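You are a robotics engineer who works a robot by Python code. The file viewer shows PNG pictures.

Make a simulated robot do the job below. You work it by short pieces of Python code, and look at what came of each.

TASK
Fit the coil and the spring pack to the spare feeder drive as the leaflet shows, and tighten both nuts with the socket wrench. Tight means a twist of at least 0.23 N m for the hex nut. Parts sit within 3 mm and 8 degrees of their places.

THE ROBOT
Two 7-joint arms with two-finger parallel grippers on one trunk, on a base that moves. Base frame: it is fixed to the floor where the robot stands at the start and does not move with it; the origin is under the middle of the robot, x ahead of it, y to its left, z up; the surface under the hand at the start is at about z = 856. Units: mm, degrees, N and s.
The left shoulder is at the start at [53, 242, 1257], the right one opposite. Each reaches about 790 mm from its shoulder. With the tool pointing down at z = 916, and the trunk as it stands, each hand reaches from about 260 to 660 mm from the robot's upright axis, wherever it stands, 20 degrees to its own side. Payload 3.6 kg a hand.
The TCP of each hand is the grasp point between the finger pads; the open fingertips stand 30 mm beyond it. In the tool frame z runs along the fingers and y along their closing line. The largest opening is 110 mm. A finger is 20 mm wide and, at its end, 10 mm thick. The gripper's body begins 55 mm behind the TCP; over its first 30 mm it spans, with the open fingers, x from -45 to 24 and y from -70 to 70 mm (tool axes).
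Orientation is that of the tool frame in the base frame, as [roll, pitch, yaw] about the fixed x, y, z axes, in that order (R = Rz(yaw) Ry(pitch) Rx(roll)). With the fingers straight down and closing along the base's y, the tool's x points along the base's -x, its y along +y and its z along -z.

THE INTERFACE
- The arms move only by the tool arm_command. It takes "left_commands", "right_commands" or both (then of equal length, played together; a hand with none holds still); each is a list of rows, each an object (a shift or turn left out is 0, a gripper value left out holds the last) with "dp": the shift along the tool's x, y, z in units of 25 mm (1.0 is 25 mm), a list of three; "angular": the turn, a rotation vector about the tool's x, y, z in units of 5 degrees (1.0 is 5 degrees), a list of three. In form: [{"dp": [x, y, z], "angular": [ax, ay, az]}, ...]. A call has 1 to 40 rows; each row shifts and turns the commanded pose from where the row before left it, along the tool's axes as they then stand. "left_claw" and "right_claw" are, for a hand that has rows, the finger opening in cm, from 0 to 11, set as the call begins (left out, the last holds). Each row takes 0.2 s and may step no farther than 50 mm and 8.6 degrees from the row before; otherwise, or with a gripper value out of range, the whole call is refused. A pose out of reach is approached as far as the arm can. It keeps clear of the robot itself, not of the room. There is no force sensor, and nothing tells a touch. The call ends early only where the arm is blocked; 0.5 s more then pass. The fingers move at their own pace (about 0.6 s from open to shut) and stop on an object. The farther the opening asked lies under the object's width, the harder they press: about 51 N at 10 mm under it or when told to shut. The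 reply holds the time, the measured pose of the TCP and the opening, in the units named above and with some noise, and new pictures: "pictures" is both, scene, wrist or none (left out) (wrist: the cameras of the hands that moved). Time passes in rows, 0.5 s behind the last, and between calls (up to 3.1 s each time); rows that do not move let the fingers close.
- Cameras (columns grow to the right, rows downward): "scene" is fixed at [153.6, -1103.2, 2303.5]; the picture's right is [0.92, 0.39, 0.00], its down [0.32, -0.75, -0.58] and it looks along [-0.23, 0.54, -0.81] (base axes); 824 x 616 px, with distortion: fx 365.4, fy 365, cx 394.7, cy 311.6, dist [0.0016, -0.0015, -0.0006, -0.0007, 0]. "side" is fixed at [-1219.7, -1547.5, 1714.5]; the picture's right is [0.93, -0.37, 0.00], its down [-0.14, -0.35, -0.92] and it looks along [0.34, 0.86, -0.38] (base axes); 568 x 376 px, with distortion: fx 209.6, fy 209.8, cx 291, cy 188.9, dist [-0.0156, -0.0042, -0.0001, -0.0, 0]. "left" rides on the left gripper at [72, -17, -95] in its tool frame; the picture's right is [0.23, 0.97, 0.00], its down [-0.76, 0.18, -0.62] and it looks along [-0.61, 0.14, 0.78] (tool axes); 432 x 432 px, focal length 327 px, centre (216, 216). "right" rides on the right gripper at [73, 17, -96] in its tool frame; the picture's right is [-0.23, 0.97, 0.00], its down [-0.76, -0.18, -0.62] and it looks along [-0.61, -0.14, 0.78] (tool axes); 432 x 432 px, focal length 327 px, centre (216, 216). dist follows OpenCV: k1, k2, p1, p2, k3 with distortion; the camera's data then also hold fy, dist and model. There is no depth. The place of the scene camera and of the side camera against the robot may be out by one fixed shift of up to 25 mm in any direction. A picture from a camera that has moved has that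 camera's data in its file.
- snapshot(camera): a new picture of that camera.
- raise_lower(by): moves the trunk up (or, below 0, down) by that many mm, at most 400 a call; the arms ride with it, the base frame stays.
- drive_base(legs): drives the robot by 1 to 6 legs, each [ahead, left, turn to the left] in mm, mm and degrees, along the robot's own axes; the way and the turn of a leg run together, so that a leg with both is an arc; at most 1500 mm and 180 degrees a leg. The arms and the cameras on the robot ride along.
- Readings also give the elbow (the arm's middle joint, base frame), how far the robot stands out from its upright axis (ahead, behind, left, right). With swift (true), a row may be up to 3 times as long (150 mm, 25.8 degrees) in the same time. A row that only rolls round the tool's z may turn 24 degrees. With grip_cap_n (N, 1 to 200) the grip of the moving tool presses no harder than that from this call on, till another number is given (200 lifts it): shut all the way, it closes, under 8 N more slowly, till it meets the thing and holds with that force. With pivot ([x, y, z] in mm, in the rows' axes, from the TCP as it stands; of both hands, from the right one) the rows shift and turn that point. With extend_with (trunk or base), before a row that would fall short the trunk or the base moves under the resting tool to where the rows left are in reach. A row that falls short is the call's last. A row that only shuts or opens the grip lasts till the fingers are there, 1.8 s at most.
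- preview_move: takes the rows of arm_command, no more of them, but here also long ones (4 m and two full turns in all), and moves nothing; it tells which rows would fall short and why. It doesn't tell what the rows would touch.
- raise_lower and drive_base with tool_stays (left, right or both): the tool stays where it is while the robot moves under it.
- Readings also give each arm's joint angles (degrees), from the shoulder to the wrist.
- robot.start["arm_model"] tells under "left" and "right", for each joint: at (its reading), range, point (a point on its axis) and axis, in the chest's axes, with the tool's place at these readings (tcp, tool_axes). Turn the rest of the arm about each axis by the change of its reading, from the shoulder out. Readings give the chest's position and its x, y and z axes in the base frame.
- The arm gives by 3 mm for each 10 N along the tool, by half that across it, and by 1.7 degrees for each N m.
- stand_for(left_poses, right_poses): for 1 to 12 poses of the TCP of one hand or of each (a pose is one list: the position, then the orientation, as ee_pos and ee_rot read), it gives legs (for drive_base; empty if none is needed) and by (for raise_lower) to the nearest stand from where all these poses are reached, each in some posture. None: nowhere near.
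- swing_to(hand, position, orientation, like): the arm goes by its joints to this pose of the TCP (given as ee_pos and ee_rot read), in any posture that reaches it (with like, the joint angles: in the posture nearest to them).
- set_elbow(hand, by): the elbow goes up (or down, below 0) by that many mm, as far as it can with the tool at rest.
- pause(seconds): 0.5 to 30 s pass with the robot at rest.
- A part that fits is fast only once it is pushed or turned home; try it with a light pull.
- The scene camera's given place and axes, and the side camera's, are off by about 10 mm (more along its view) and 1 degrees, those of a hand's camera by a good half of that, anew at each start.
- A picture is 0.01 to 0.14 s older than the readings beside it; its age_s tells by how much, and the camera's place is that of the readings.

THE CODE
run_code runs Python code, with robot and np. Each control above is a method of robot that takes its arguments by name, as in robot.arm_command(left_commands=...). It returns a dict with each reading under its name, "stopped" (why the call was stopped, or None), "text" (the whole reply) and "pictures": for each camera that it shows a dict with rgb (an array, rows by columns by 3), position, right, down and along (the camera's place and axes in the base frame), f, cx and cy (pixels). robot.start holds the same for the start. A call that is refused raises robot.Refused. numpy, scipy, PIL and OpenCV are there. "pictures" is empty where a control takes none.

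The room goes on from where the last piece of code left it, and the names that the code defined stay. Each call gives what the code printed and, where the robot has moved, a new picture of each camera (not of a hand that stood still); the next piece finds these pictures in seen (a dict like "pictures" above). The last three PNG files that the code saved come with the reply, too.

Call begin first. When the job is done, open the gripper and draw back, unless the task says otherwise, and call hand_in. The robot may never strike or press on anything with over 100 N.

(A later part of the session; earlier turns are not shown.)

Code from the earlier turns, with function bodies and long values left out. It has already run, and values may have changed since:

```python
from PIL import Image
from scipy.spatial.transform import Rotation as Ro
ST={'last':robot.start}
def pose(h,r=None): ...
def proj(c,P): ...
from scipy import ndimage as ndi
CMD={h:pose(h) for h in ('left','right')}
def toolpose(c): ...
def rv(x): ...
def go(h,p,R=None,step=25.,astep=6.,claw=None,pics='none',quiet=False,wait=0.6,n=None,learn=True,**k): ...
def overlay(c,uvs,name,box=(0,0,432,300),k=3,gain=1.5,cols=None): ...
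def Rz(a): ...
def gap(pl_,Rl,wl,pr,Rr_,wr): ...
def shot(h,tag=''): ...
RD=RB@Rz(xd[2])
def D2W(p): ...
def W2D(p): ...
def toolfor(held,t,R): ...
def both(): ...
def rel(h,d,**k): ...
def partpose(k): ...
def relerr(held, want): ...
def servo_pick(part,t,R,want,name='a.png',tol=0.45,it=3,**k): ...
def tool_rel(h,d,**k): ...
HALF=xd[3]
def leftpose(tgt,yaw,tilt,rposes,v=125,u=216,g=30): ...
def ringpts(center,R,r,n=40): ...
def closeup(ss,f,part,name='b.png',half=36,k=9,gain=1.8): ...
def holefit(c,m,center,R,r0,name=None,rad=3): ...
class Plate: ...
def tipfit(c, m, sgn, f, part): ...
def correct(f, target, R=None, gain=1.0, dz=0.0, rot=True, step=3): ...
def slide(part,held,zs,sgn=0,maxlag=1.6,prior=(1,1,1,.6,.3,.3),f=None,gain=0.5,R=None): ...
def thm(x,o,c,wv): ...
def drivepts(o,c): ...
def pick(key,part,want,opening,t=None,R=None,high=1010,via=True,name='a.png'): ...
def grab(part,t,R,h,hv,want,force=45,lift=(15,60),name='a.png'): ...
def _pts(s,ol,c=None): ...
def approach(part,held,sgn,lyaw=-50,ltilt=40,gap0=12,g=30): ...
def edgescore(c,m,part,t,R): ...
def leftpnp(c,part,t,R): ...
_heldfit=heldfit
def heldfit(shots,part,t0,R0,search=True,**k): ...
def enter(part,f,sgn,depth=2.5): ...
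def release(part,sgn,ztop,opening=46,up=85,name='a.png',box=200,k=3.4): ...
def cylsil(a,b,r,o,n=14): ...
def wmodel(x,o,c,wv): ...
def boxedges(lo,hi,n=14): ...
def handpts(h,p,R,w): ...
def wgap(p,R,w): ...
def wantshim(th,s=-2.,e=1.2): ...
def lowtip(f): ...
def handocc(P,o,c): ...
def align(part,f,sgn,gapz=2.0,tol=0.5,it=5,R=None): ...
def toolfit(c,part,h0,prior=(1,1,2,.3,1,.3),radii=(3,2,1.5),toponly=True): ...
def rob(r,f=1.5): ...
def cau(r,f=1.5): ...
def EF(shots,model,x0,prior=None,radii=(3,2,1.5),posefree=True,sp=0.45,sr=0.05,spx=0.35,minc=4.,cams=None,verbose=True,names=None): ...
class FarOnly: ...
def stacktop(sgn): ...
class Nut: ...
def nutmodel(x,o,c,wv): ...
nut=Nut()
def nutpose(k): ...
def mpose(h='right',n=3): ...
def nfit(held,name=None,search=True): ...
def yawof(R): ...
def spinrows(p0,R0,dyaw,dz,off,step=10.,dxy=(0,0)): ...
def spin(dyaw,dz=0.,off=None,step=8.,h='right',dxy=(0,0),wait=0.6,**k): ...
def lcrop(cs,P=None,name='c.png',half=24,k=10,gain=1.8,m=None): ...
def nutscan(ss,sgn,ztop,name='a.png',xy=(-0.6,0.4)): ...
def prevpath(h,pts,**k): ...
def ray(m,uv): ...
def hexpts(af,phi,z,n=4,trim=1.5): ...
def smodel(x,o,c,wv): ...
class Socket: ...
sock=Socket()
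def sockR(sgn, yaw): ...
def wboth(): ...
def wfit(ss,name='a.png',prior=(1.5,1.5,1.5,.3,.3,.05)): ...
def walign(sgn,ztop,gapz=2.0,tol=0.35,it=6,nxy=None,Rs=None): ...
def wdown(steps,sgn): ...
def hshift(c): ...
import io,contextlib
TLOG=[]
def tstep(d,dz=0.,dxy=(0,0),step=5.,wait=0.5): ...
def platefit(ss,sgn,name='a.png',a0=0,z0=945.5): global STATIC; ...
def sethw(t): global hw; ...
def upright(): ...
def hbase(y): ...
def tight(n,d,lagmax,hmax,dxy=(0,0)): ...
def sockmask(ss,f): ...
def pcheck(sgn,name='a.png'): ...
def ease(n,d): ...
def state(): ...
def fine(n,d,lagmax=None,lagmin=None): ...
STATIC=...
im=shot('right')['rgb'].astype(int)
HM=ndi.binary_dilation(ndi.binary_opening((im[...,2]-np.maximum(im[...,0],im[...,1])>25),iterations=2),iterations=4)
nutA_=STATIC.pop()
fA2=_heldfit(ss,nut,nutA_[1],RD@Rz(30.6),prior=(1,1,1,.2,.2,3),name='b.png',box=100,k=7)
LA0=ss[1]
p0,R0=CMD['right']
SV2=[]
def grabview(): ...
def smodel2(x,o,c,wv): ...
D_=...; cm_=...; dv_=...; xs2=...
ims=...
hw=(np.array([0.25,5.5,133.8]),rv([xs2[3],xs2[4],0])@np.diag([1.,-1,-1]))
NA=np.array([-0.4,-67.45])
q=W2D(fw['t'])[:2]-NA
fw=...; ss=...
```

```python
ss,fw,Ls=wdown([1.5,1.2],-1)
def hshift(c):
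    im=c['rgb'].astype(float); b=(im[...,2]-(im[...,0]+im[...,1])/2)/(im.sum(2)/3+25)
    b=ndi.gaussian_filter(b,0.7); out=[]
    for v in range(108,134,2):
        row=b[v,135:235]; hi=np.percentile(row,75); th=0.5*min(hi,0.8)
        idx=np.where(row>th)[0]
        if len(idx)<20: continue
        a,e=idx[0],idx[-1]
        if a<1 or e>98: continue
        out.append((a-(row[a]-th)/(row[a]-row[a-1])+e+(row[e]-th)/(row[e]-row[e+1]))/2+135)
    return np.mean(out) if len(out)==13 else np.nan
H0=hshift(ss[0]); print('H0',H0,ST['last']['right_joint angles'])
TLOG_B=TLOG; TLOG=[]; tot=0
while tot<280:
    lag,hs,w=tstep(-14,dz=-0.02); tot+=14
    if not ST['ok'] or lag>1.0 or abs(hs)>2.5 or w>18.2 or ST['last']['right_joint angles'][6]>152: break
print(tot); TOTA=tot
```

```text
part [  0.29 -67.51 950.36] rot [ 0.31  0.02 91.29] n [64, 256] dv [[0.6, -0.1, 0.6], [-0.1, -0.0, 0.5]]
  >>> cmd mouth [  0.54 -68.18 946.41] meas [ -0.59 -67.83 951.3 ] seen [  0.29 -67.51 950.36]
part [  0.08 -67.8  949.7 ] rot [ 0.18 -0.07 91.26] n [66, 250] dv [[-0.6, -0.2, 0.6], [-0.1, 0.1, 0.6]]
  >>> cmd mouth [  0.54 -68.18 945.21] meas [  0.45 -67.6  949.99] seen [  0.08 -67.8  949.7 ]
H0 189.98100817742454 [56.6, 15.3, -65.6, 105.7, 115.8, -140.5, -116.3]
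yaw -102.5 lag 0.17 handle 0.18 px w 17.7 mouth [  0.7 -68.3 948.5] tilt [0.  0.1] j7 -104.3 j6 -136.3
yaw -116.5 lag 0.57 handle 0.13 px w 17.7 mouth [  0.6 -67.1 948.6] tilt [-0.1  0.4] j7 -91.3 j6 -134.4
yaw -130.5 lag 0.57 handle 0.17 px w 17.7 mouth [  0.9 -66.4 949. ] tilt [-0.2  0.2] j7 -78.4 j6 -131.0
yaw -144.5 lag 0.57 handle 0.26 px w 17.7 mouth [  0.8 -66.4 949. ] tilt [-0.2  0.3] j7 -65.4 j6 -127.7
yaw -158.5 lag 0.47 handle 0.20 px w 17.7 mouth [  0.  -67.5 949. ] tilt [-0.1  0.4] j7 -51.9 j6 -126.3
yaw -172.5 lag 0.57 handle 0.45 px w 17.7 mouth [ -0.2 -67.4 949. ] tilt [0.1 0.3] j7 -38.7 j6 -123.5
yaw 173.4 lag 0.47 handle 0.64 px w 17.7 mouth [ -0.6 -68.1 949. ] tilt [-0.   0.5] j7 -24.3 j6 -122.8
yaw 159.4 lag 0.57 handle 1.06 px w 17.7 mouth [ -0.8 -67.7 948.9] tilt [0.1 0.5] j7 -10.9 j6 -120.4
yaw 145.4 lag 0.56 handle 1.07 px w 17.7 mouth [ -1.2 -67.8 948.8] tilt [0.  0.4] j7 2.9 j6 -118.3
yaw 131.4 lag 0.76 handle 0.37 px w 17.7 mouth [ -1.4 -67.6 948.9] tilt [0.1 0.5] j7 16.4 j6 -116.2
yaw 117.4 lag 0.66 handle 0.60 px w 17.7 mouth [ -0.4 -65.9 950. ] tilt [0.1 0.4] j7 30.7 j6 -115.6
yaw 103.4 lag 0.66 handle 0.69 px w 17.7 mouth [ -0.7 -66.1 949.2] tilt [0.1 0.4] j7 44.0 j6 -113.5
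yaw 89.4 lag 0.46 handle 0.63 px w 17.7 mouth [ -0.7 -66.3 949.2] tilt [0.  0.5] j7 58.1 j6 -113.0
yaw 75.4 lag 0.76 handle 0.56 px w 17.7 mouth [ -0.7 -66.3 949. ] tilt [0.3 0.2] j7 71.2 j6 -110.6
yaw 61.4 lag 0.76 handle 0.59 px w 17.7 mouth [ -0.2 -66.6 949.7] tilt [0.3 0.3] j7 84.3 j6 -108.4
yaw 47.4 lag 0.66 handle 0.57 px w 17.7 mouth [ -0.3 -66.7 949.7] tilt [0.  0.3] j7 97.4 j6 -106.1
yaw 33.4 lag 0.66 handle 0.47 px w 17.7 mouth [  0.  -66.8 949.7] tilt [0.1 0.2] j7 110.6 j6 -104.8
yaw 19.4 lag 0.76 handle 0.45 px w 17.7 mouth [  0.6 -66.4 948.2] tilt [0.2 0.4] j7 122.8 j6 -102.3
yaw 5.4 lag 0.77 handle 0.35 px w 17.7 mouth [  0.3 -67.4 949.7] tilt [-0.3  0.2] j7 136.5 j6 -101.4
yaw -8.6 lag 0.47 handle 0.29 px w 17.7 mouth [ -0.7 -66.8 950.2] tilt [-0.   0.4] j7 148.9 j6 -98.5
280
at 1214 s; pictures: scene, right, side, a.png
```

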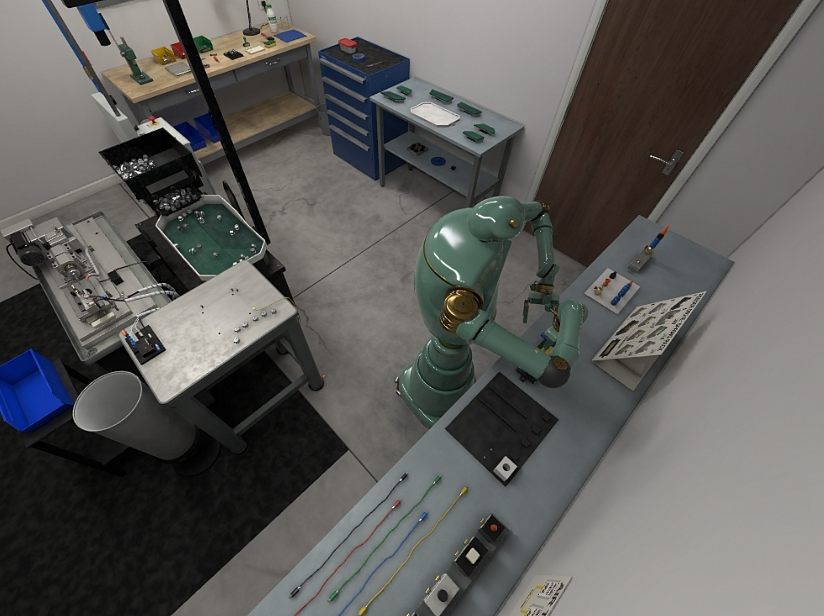

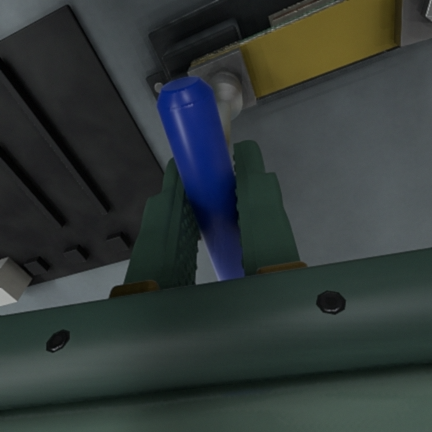

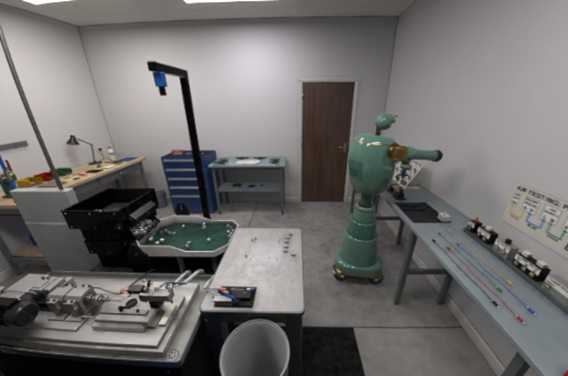

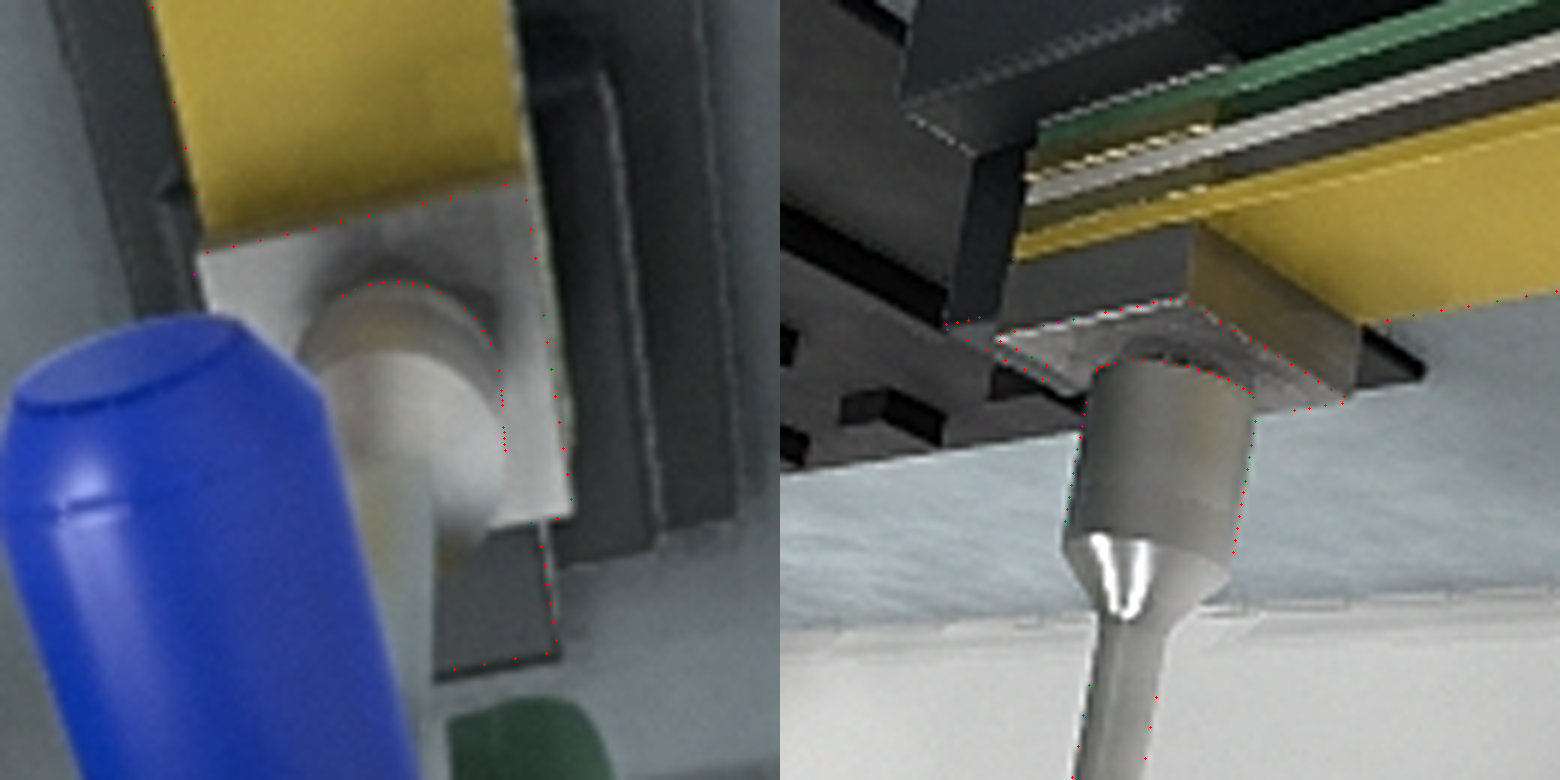

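```python
BASE=np.array([((t[0]+30)%360-30,t[1],t[2]+H0) for t in TLOG]); BASE=BASE[np.argsort(BASE[:,0])]
spin(2.6,off=hw[0])
rel('right',[0,0,14],step=3,quiet=True)
spin(300.2,off=hw[0],step=8)
aA=31.2-277.3+300
STATIC[-1]=(nut,np.r_[STATIC[-1][1][:2],954.55],RD@Rz(aA),True)
ss=wboth(); fw=wfit(ss,name=None); print(fw['held'][0])
# check the nut's angle in the left picture
m=fw['cams'][1]; print([(a,round(edgescore(ss[1],m,nut,STATIC[-1][1],RD@Rz(aA+a)),2)) for a in range(-12,13,3)])
LA1=ss[1]; LM=m; lcrop([LA0,LA1],P=D2W([0,-HALF,954]))
NA=np.array([-0.1,-67.6])
ss,fw=walign(-1,954.5,gapz=2.5,tol=0.4,it=6,nxy=NA)
```

```text
yaw cmd -6.0 axis cmd [  0.54 -68.18 944.81] meas [ -0.78 -68.36 949.  ] rerr [-0.04  0.42  0.47] w 17.7 q [87, 17, -100, 104, 114, -99, 147]
yaw cmd -65.7 axis cmd [  0.54 -68.18 958.81] meas [ -0.42 -66.78 964.09] rerr [-0.07  0.53  0.77] w 17.7 q [60, 15, -67, 105, 120, -142, -137]
part [ -0.3  -67.48 963.56] rot [  0.24   0.66 114.51] n [66, 289] dv [[-0.3, -0.5, 0.1], [-0.1, 0.0, 0.5]]
[  0.25   5.47 134.49]
[(-12, 6.11), (-9, 6.15), (-6, 6.16), (-3, 6.59), (0, 6.55), (3, 6.5), (6, 6.4), (9, 6.17), (12, 6.15)]
part [ -0.32 -67.47 963.56] rot [  0.22   0.66 114.51] n [66, 287] dv [[-0.3, -0.5, 0.1], [-0.0, 0.0, 0.5]]
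   off [-0.22  0.13  9.06] held [  0.26   5.45 134.5 ]
part [ -1.22 -67.84 956.26] rot [  0.16   0.71 114.41] n [68, 260] dv [[-0.2, 0.2, 0.2], [-0.1, 0.0, 0.6]]
   off [-1.12 -0.24  1.76] held [  0.28   5.47 134.39]
part [ -0.21 -67.53 956.54] rot [  0.14   0.72 114.41] n [63, 257] dv [[0.0, 0.1, -0.1], [-0.1, 0.0, 0.5]]
   off [-0.11  0.07  2.04] held [  0.26   5.48 134.46]
at 1228 s; pictures: scene, right, side, c.png, a.png
```

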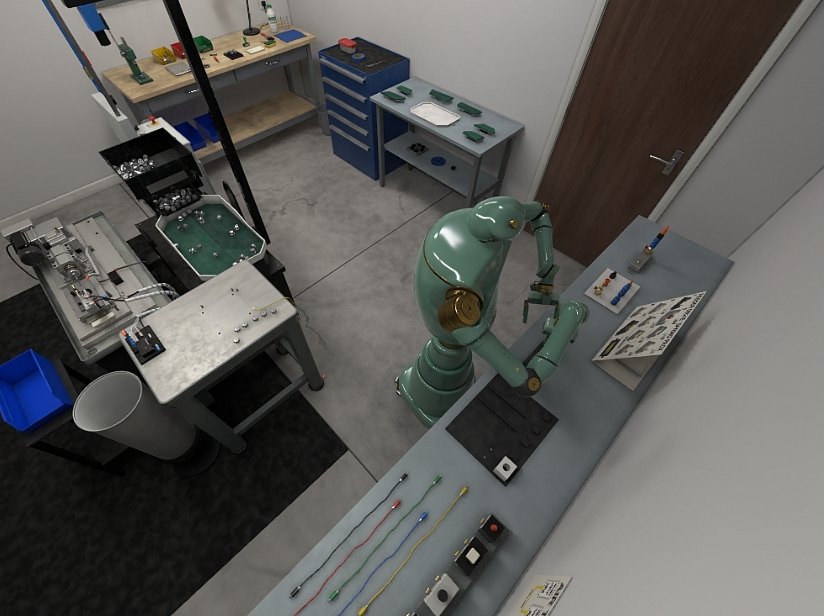

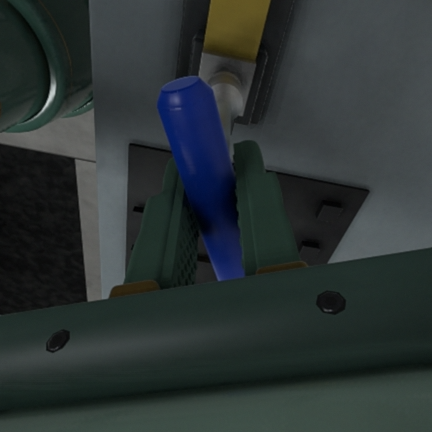

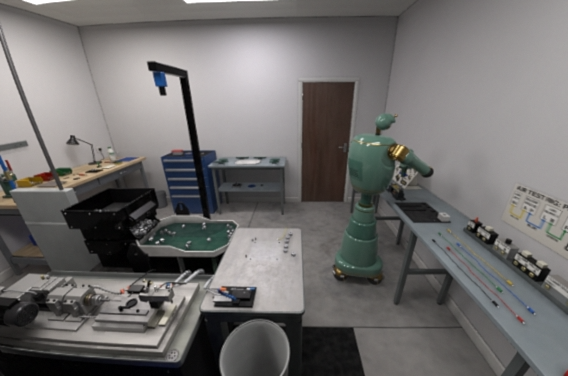

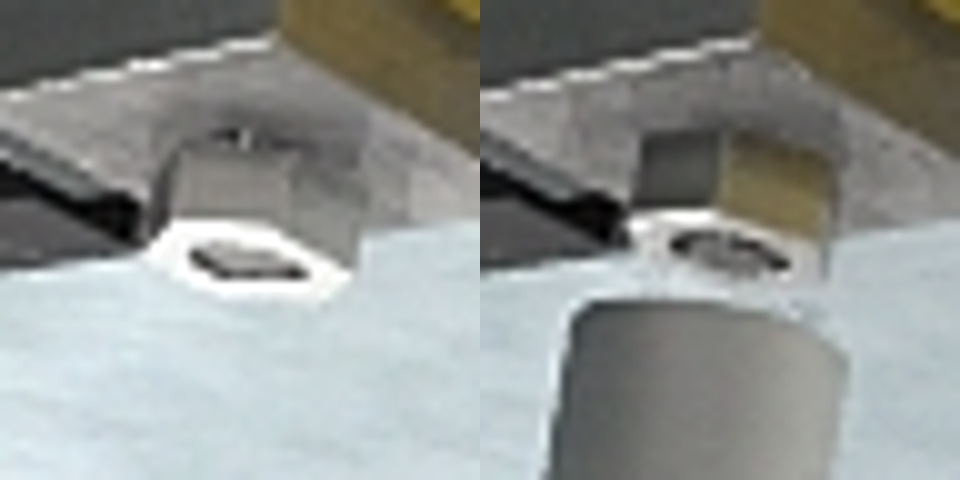

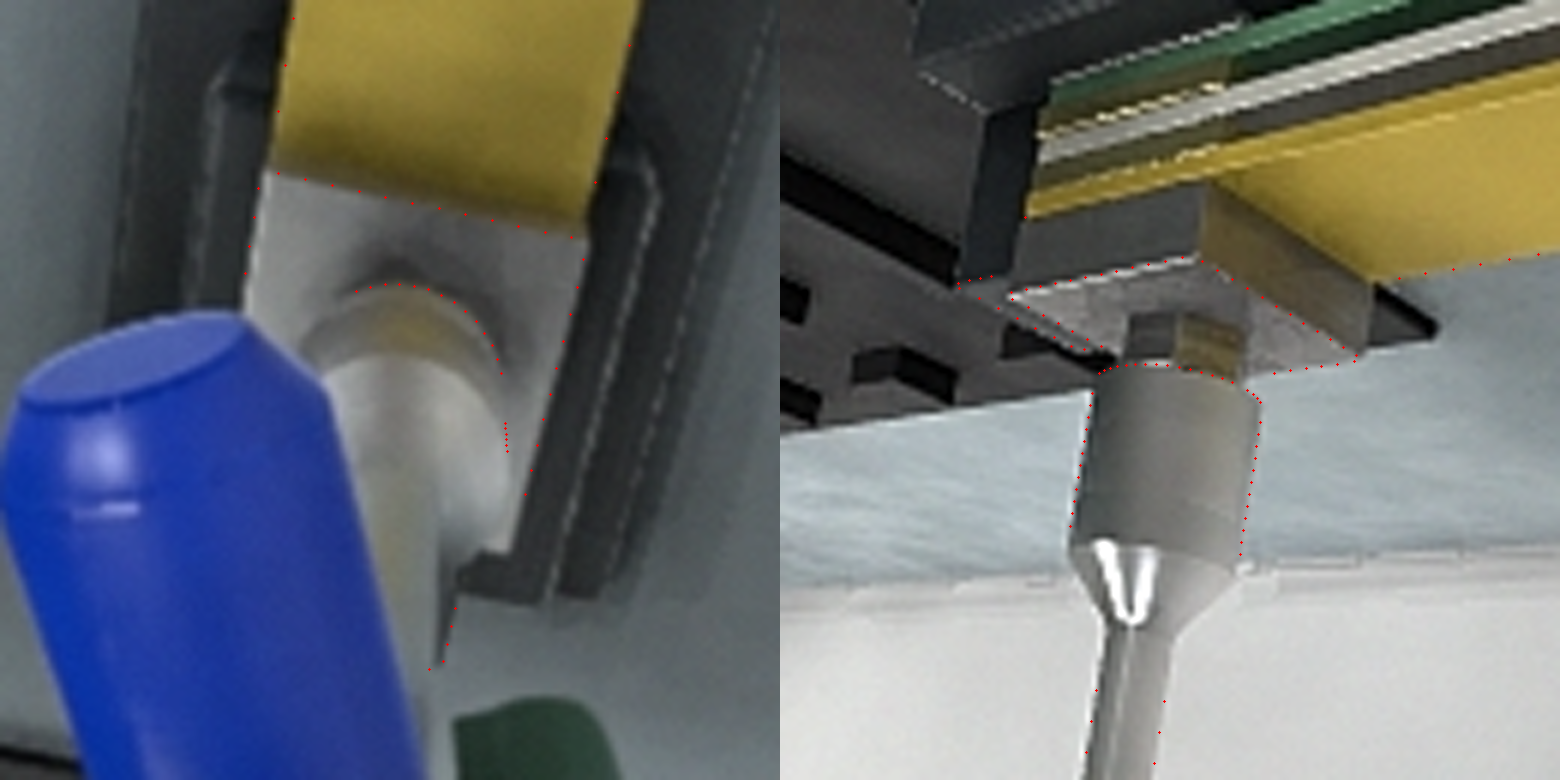

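```python
ss,fw,Ls=wdown([1.8,1.5,1.5,1.5],-1)
if W2D(fw['t'])[2]<952: 
    ss,fw,Ls2=wdown([1.2,1.0],-1); Ls+=Ls2
lcrop(Ls,P=D2W([0,-HALF,957]),half=26,k=5)
```

```text
part [ -0.14 -67.76 954.84] rot [  0.21   0.7  114.39] n [64, 257] dv [[-0.7, 0.2, 0.2], [-0.1, -0.0, 0.5]]
  >>> cmd mouth [  1.54 -68.15 950.97] meas [  0.87 -67.97 953.89] seen [ -0.14 -67.76 954.84]
part [  0.16 -67.51 953.98] rot [  0.26   0.71 114.44] n [69, 253] dv [[-0.6, -0.0, 0.1], [-0.1, -0.0, 0.5]]
  >>> cmd mouth [  1.54 -68.15 949.47] meas [  0.45 -67.87 954.39] seen [  0.16 -67.51 953.98]
part [ -0.06 -67.71 952.17] rot [  0.3    0.61 114.38] n [70, 254] dv [[0.4, -0.4, -0.0], [-0.1, 0.0, 0.5]]
  >>> cmd mouth [  1.54 -68.15 947.97] meas [ -0.62 -67.84 953.09] seen [ -0.06 -67.71 952.17]
part [ -0.01 -67.51 951.16] rot [  0.61   0.38 114.41] n [70, 254] dv [[-0.1, -0.4, -0.1], [-0.0, -0.0, 0.4]]
  >>> cmd mouth [  1.54 -68.15 946.47] meas [ -0.37 -67.48 951.8 ] seen [ -0.01 -67.51 951.16]
part [ -0.13 -67.66 950.42] rot [  0.44   0.74 114.41] n [68, 251] dv [[-0.5, -0.9, -0.0], [0.0, 0.1, 0.5]]
  >>> cmd mouth [  1.54 -68.15 945.27] meas [ -0.28 -66.69 951.7 ] seen [ -0.13 -67.66 950.42]
part [ -0.09 -67.59 949.72] rot [  0.37   0.83 114.37] n [68, 254] dv [[-0.1, -0.5, -0.0], [0.1, 0.1, 0.5]]
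  >>> cmd mouth [  1.54 -68.15 944.27] meas [  0.06 -66.7  948.6 ] seen [ -0.09 -67.59 949.72]
at 1234 s; pictures: scene, right, side, a.png, c.png
```

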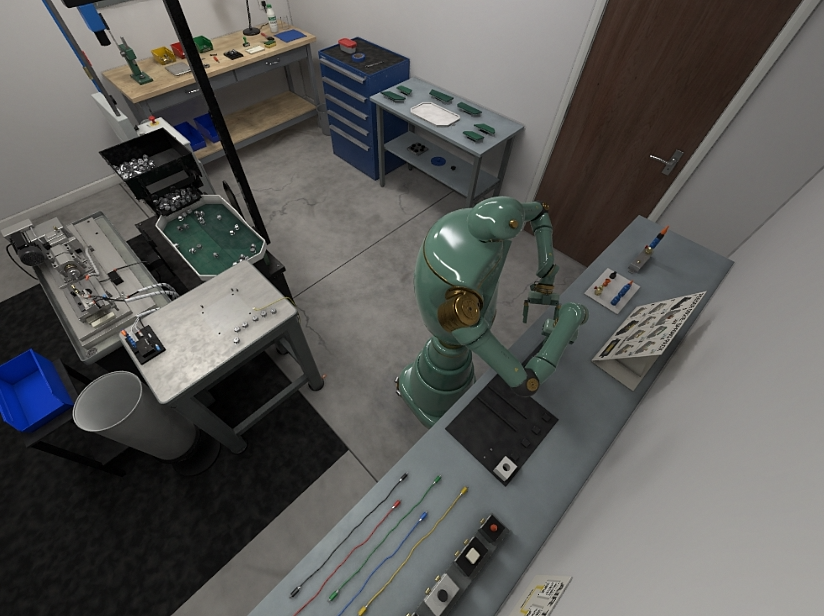

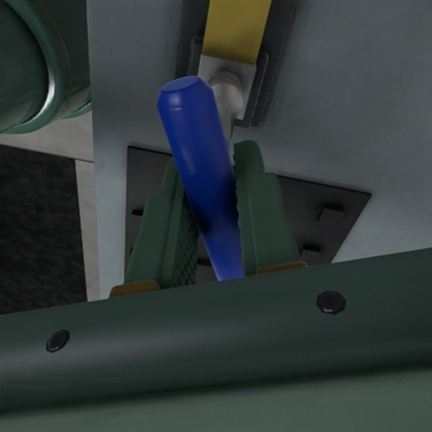

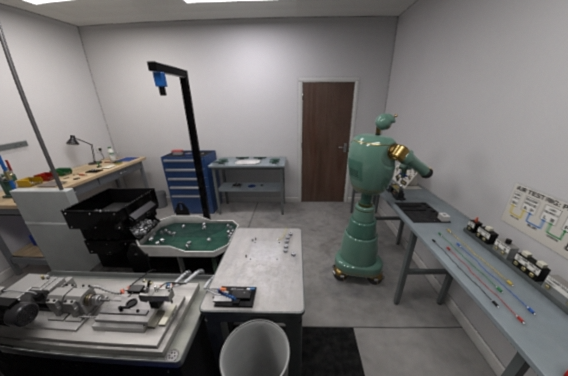

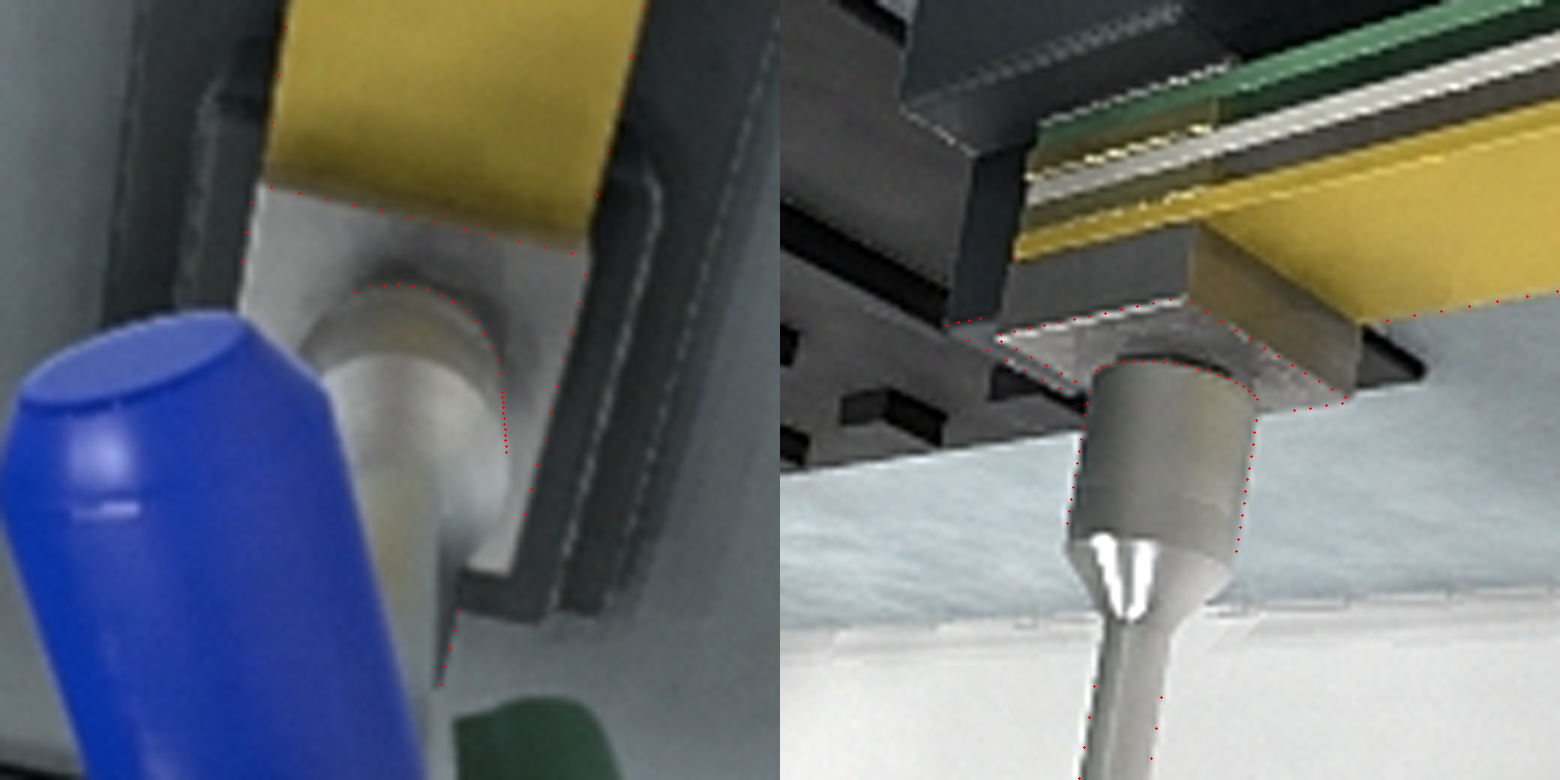

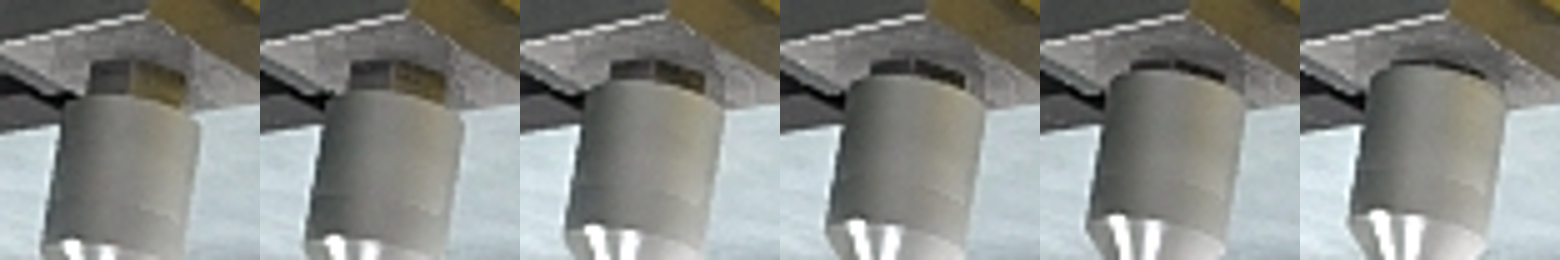

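```python
rel('right',[-0.5,0.2,-1.0],quiet=True)
def tight(n,d,lagmax,hmax,dxy=(0,0),dz=0.,quiet=False):
    for i in range(n):
        with contextlib.redirect_stdout(io.StringIO()) as o: lag,hs,w=tstep(-d,dxy=dxy,dz=dz,step=4.)
        if not ST['ok']: print(o.getvalue())
        y=yawof(CMD['right'][1]); dh=hs+H0-hbase(y); pm,Rm=pose('right'); j7=ST['last']['right_joint angles'][6]
        hit=(not ST['ok']) or lag>lagmax or not(abs(dh)<hmax) or w>18.1
        if not quiet or hit or i==n-1: print('yaw %.1f lag %.2f dh %.2f w %.1f'%(y,lag,dh,w),W2D(pm+Rm@hw[0]).round(1),j7)
        if hit: return 'hit'
        if j7>155: return 'end'
    return None
yA2=yawof(CMD['right'][1]); res=None
for k in range(6):
    res=tight(7,7.,1.25,1.6,dz=-0.015,quiet=True)
    ss,fw,fp,a=pcheck(-1)
    if res or a<-6: break
print(res)
```

```text
yaw -114.7 lag 0.47 dh 0.36 w 17.7 [  0.8 -67.  948.6] -95.3
part [ -0.48 -68.27 945.73] rot [-0.14 -0.06  0.08] n [38, 208] dv [[-0.3, -0.3, 0.3], [0.4, -0.1, 0.3]]
   socket [  0.03 -67.78 947.58] held [ -0.7    5.56 134.93]
yaw -163.7 lag 0.57 dh 0.37 w 17.7 [  1.2 -66.7 948.3] -48.5
part [ -1.05 -68.15 946.  ] rot [-0.28 -0.02 -0.32] n [152, 209] dv [[-0.7, -0.5, 0.2], [0.0, 0.1, 0.5]]
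   socket [ -0.22 -67.22 947.62] held [ -0.99   5.63 134.76]
yaw 147.2 lag 0.26 dh -0.00 w 17.7 [ -0.3 -66.4 948. ] 0.6
part [ -0.86 -68.13 946.  ] rot [-0.14  0.01  0.18] n [97, 210] dv [[0.2, 1.5, -1.1], [0.2, -0.0, 0.4]]
   socket [ -1.18 -66.02 948.14] held [  0.93   6.98 132.27]
yaw 98.2 lag 0.66 dh -0.25 w 17.7 [  0.  -66.7 948.4] 48.4
part [ -0.58 -68.48 945.66] rot [-0.25 -0.   -0.26] n [48, 210] dv [[-0.2, 0.4, -0.3], [0.0, -0.2, 0.3]]
   socket [ -0.28 -67.26 947.77] held [  2.03   6.06 133.85]
yaw 49.2 lag 0.27 dh -0.23 w 17.7 [  1.  -65.9 948. ] 95.5
part [ -1.05 -67.94 945.84] rot [-0.06  0.04 -0.35] n [162, 210] dv [[-0.2, 0.4, 0.4], [0.1, -0.2, 0.4]]
   socket [  0.07 -67.37 947.73] held [  1.86   4.9  134.82]
yaw 0.2 lag 0.17 dh -0.35 w 17.7 [  0.2 -66.8 948.6] 140.7
part [ -0.75 -68.4  945.51] rot [-0.06 -0.02 -0.69] n [93, 216] dv [[0.2, -0.9, 1.3], [0.1, 0.1, 0.4]]
   socket [  0.16 -67.71 947.74] held [  0.87   4.37 134.5 ]
None
at 1289 s; pictures: scene, right, side, a.png
```

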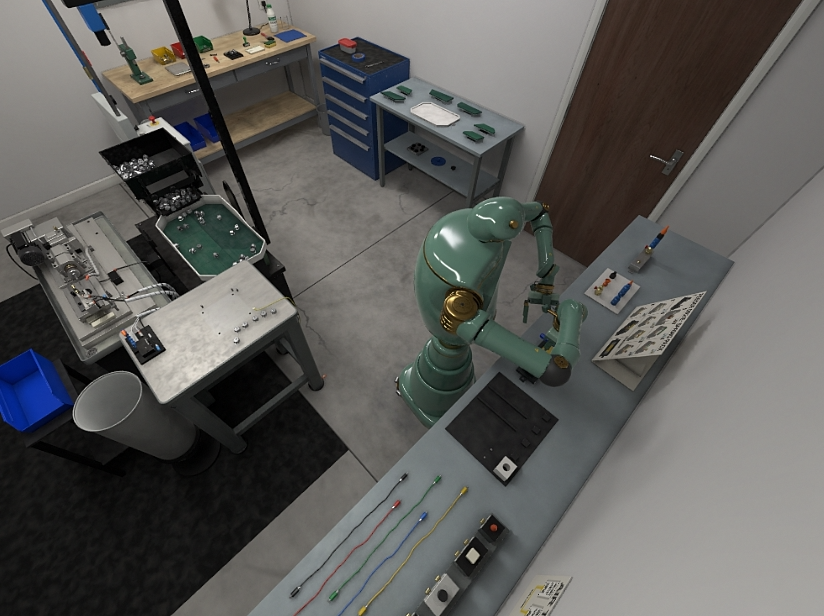

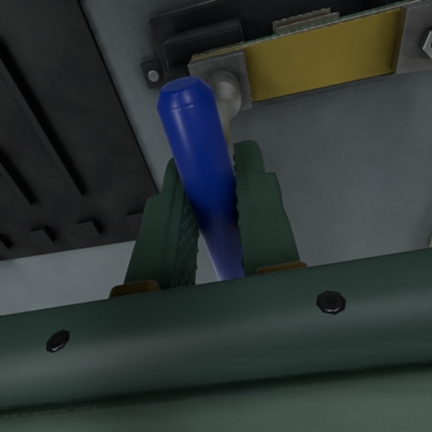

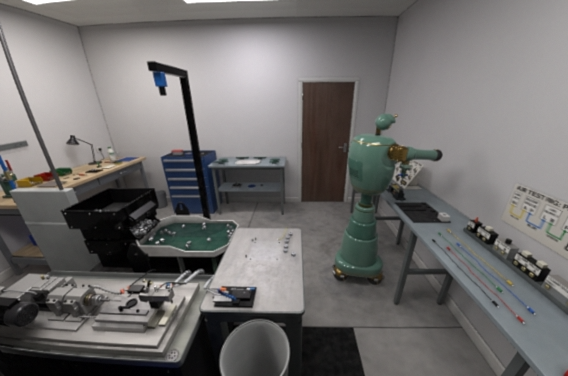

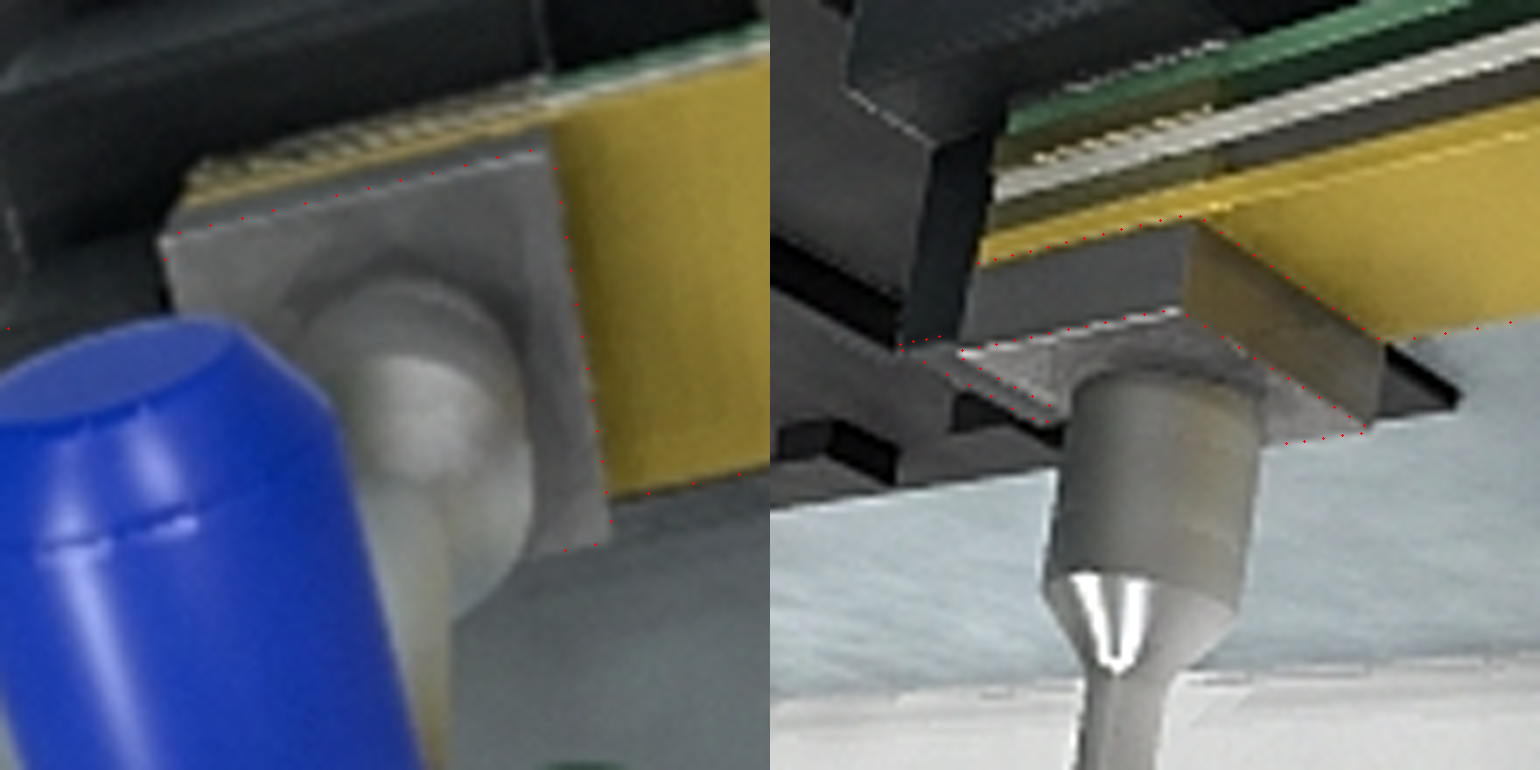

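```python
spin(2.6,off=hw[0])
rel('right',[0,0,14],step=3,quiet=True)
spin(300.2,off=hw[0],step=8)
aA=2.7
STATIC[-1]=(nut,np.r_[STATIC[-1][1][:2],953.5],RD@Rz(aA),True)
ss=wboth(); fw=wfit(ss,name=None); print(fw['held'][0])
m=fw['cams'][1]; print([(a,round(edgescore(ss[1],m,nut,STATIC[-1][1],RD@Rz(aA+a)),2)) for a in range(-12,13,3)])
LA2=ss[1]; lcrop([LA0,LA1,LA2],P=D2W([0,-HALF,954]))
ss,fw=walign(-1,953.5,gapz=2.5,tol=0.4,it=6,nxy=NA)
```

```text
yaw cmd 2.8 axis cmd [  1.04 -67.95 942.64] meas [  1.83 -66.23 947.3 ] rerr [-0.04  0.28  0.27] w 17.7 q [88, 16, -101, 104, 114, -98, 138]
yaw cmd -57.0 axis cmd [  1.04 -67.95 956.64] meas [  1.52 -63.92 962.3 ] rerr [ 0.22  0.18 -0.13] w 17.7 q [59, 14, -66, 105, 120, -143, -145]
part [ -0.4  -65.26 961.61] rot [  0.46   0.46 122.47] n [64, 291] dv [[-0.6, -1.4, -0.0], [0.0, 0.0, 0.4]]
[  1.48   4.52 133.93]
[(-12, 6.41), (-9, 6.56), (-6, 6.69), (-3, 6.7), (0, 6.65), (3, 6.65), (6, 6.59), (9, 6.53), (12, 6.43)]
part [ -0.4  -65.29 961.58] rot [  0.44   0.46 122.47] n [64, 293] dv [[-0.6, -1.5, -0.0], [0.0, -0.0, 0.4]]
   off [-0.3   2.31  8.08] held [  1.48   4.52 133.94]
part [ -0.38 -67.07 956.05] rot [  0.49   0.41 122.46] n [64, 257] dv [[-0.5, -0.4, -0.3], [-0.1, 0.1, 0.5]]
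   off [-0.28  0.53  2.55] held [  1.44   4.45 134.16]
part [ -0.6  -67.51 956.24] rot [  0.49   0.4  122.47] n [64, 261] dv [[-0.5, -0.3, -0.3], [-0.0, 0.0, 0.4]]
   off [-0.5   0.09  2.74] held [  1.44   4.49 134.04]
part [ -0.33 -67.26 955.38] rot [  0.42   0.45 122.47] n [64, 255] dv [[-0.5, -0.6, -0.1], [-0.1, 0.1, 0.5]]
   off [-0.23  0.34  1.88] held [  1.48   4.44 133.94]
at 1305 s; pictures: scene, right, side, c.png, a.png
```

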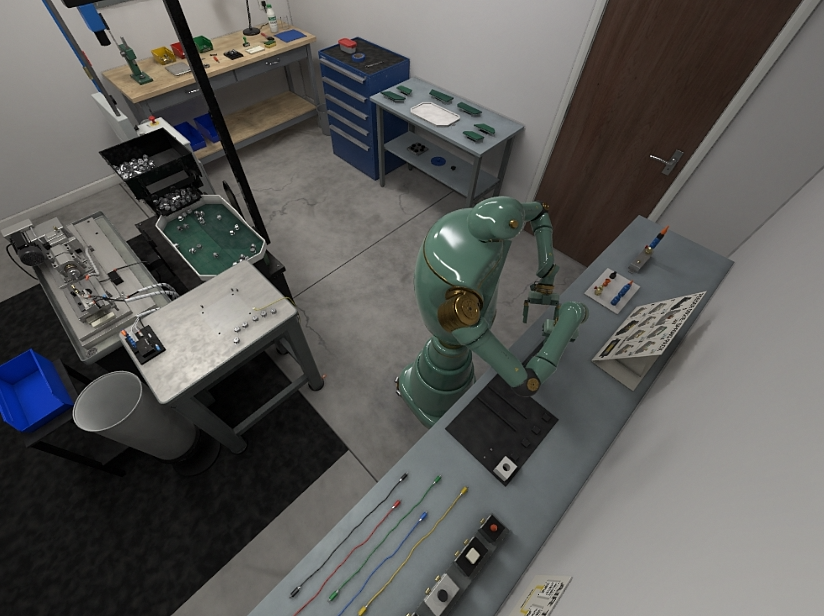

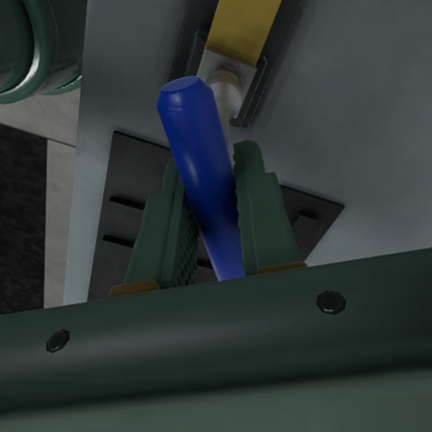

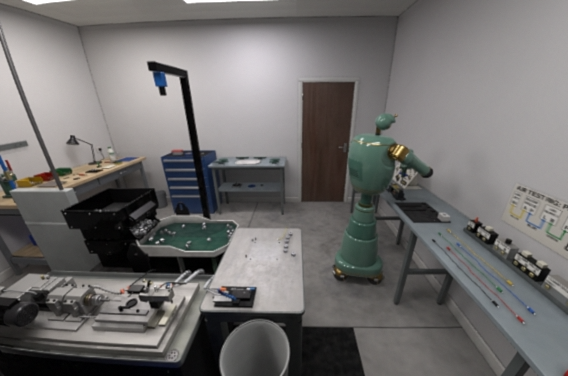

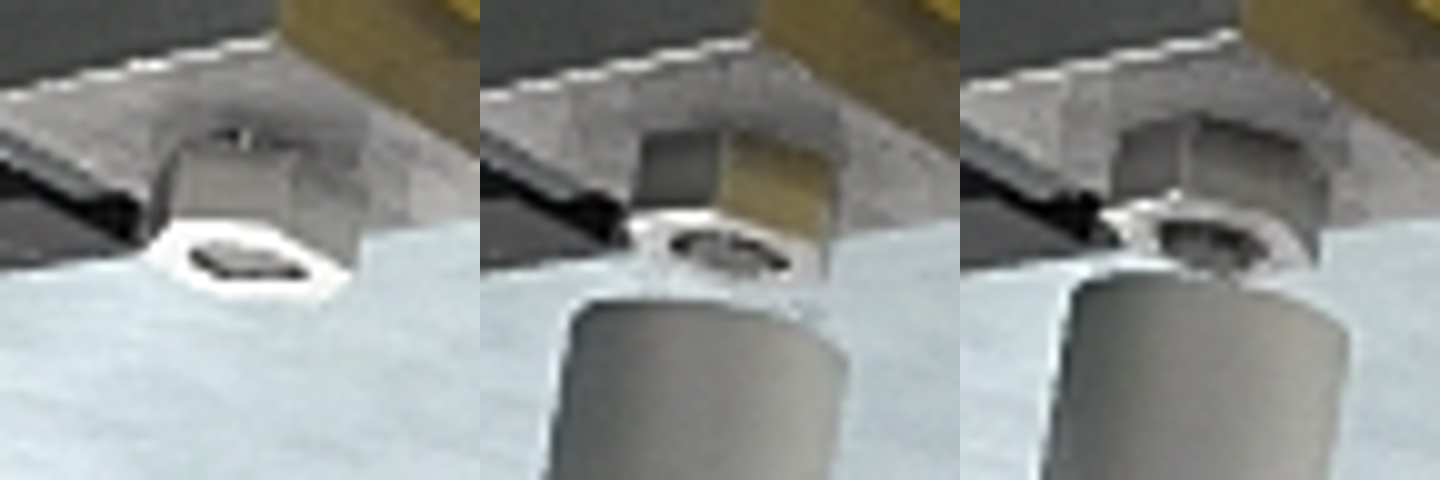

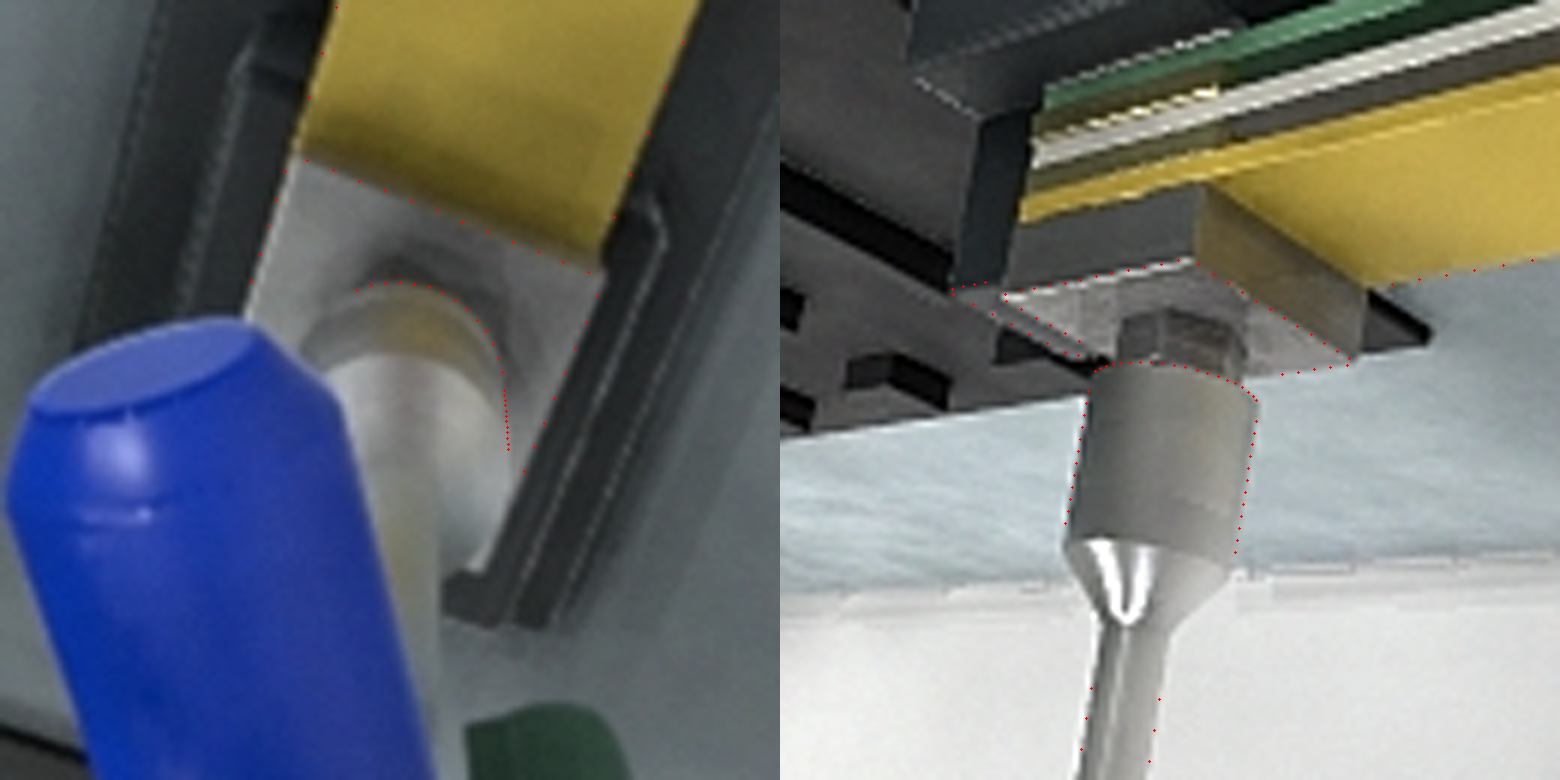

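```python
hw=(np.array([1.4,4.5,133.8]),rv([-1.85,0.15,0])@np.diag([1.,-1,-1]))
ss,fw,Ls=wdown([1.6,1.5,1.5,1.5],-1)
if W2D(fw['t'])[2]<951.5: 
    ss,fw,Ls2=wdown([1.2,1.0],-1); Ls+=Ls2
lcrop(Ls,P=D2W([0,-HALF,957]),half=26,k=5)
```

```text
part [ -0.65 -67.82 954.31] rot [  1.21   0.27 122.45] n [64, 255] dv [[0.3, -0.9, -0.4], [-0.1, 0.1, 0.5]]
  >>> cmd mouth [  0.43 -70.27 949.3 ] meas [ -0.6  -67.12 955.35] seen [ -0.65 -67.82 954.31]
part [ -0.49 -68.09 953.44] rot [  1.27   0.72 122.44] n [65, 254] dv [[-0.0, -0.0, -0.2], [-0.1, 0.0, 0.4]]
  >>> cmd mouth [  0.43 -70.27 947.8 ] meas [ -0.03 -68.86 954.15] seen [ -0.49 -68.09 953.44]
part [ -0.33 -67.88 953.04] rot [  1.06   0.38 122.49] n [62, 255] dv [[0.1, -0.1, -0.3], [-0.2, 0.1, 0.4]]
  >>> cmd mouth [  0.43 -70.27 946.3 ] meas [  0.23 -68.73 953.64] seen [ -0.33 -67.88 953.04]
part [ -0.16 -67.75 950.05] rot [  1.1    0.63 122.46] n [63, 257] dv [[-0.8, -0.3, 0.1], [-0.3, 0.1, 0.5]]
  >>> cmd mouth [  0.43 -70.27 944.8 ] meas [  0.32 -67.26 950.65] seen [ -0.16 -67.75 950.05]
part [ -0.12 -67.85 948.88] rot [  1.17   0.57 122.49] n [64, 252] dv [[-1.1, -0.3, -0.3], [-0.4, 0.2, 0.5]]
  >>> cmd mouth [  0.43 -70.27 943.6 ] meas [  0.95 -67.22 949.55] seen [ -0.12 -67.85 948.88]
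part [ -0.12 -67.84 948.26] rot [  1.2    0.38 122.46] n [64, 254] dv [[-0.5, 0.1, -0.1], [-0.4, 0.2, 0.5]]
  >>> cmd mouth [  0.43 -70.27 942.6 ] meas [  1.34 -67.41 948.05] seen [ -0.12 -67.84 948.26]
at 1311 s; pictures: scene, right, side, a.png, c.png
```

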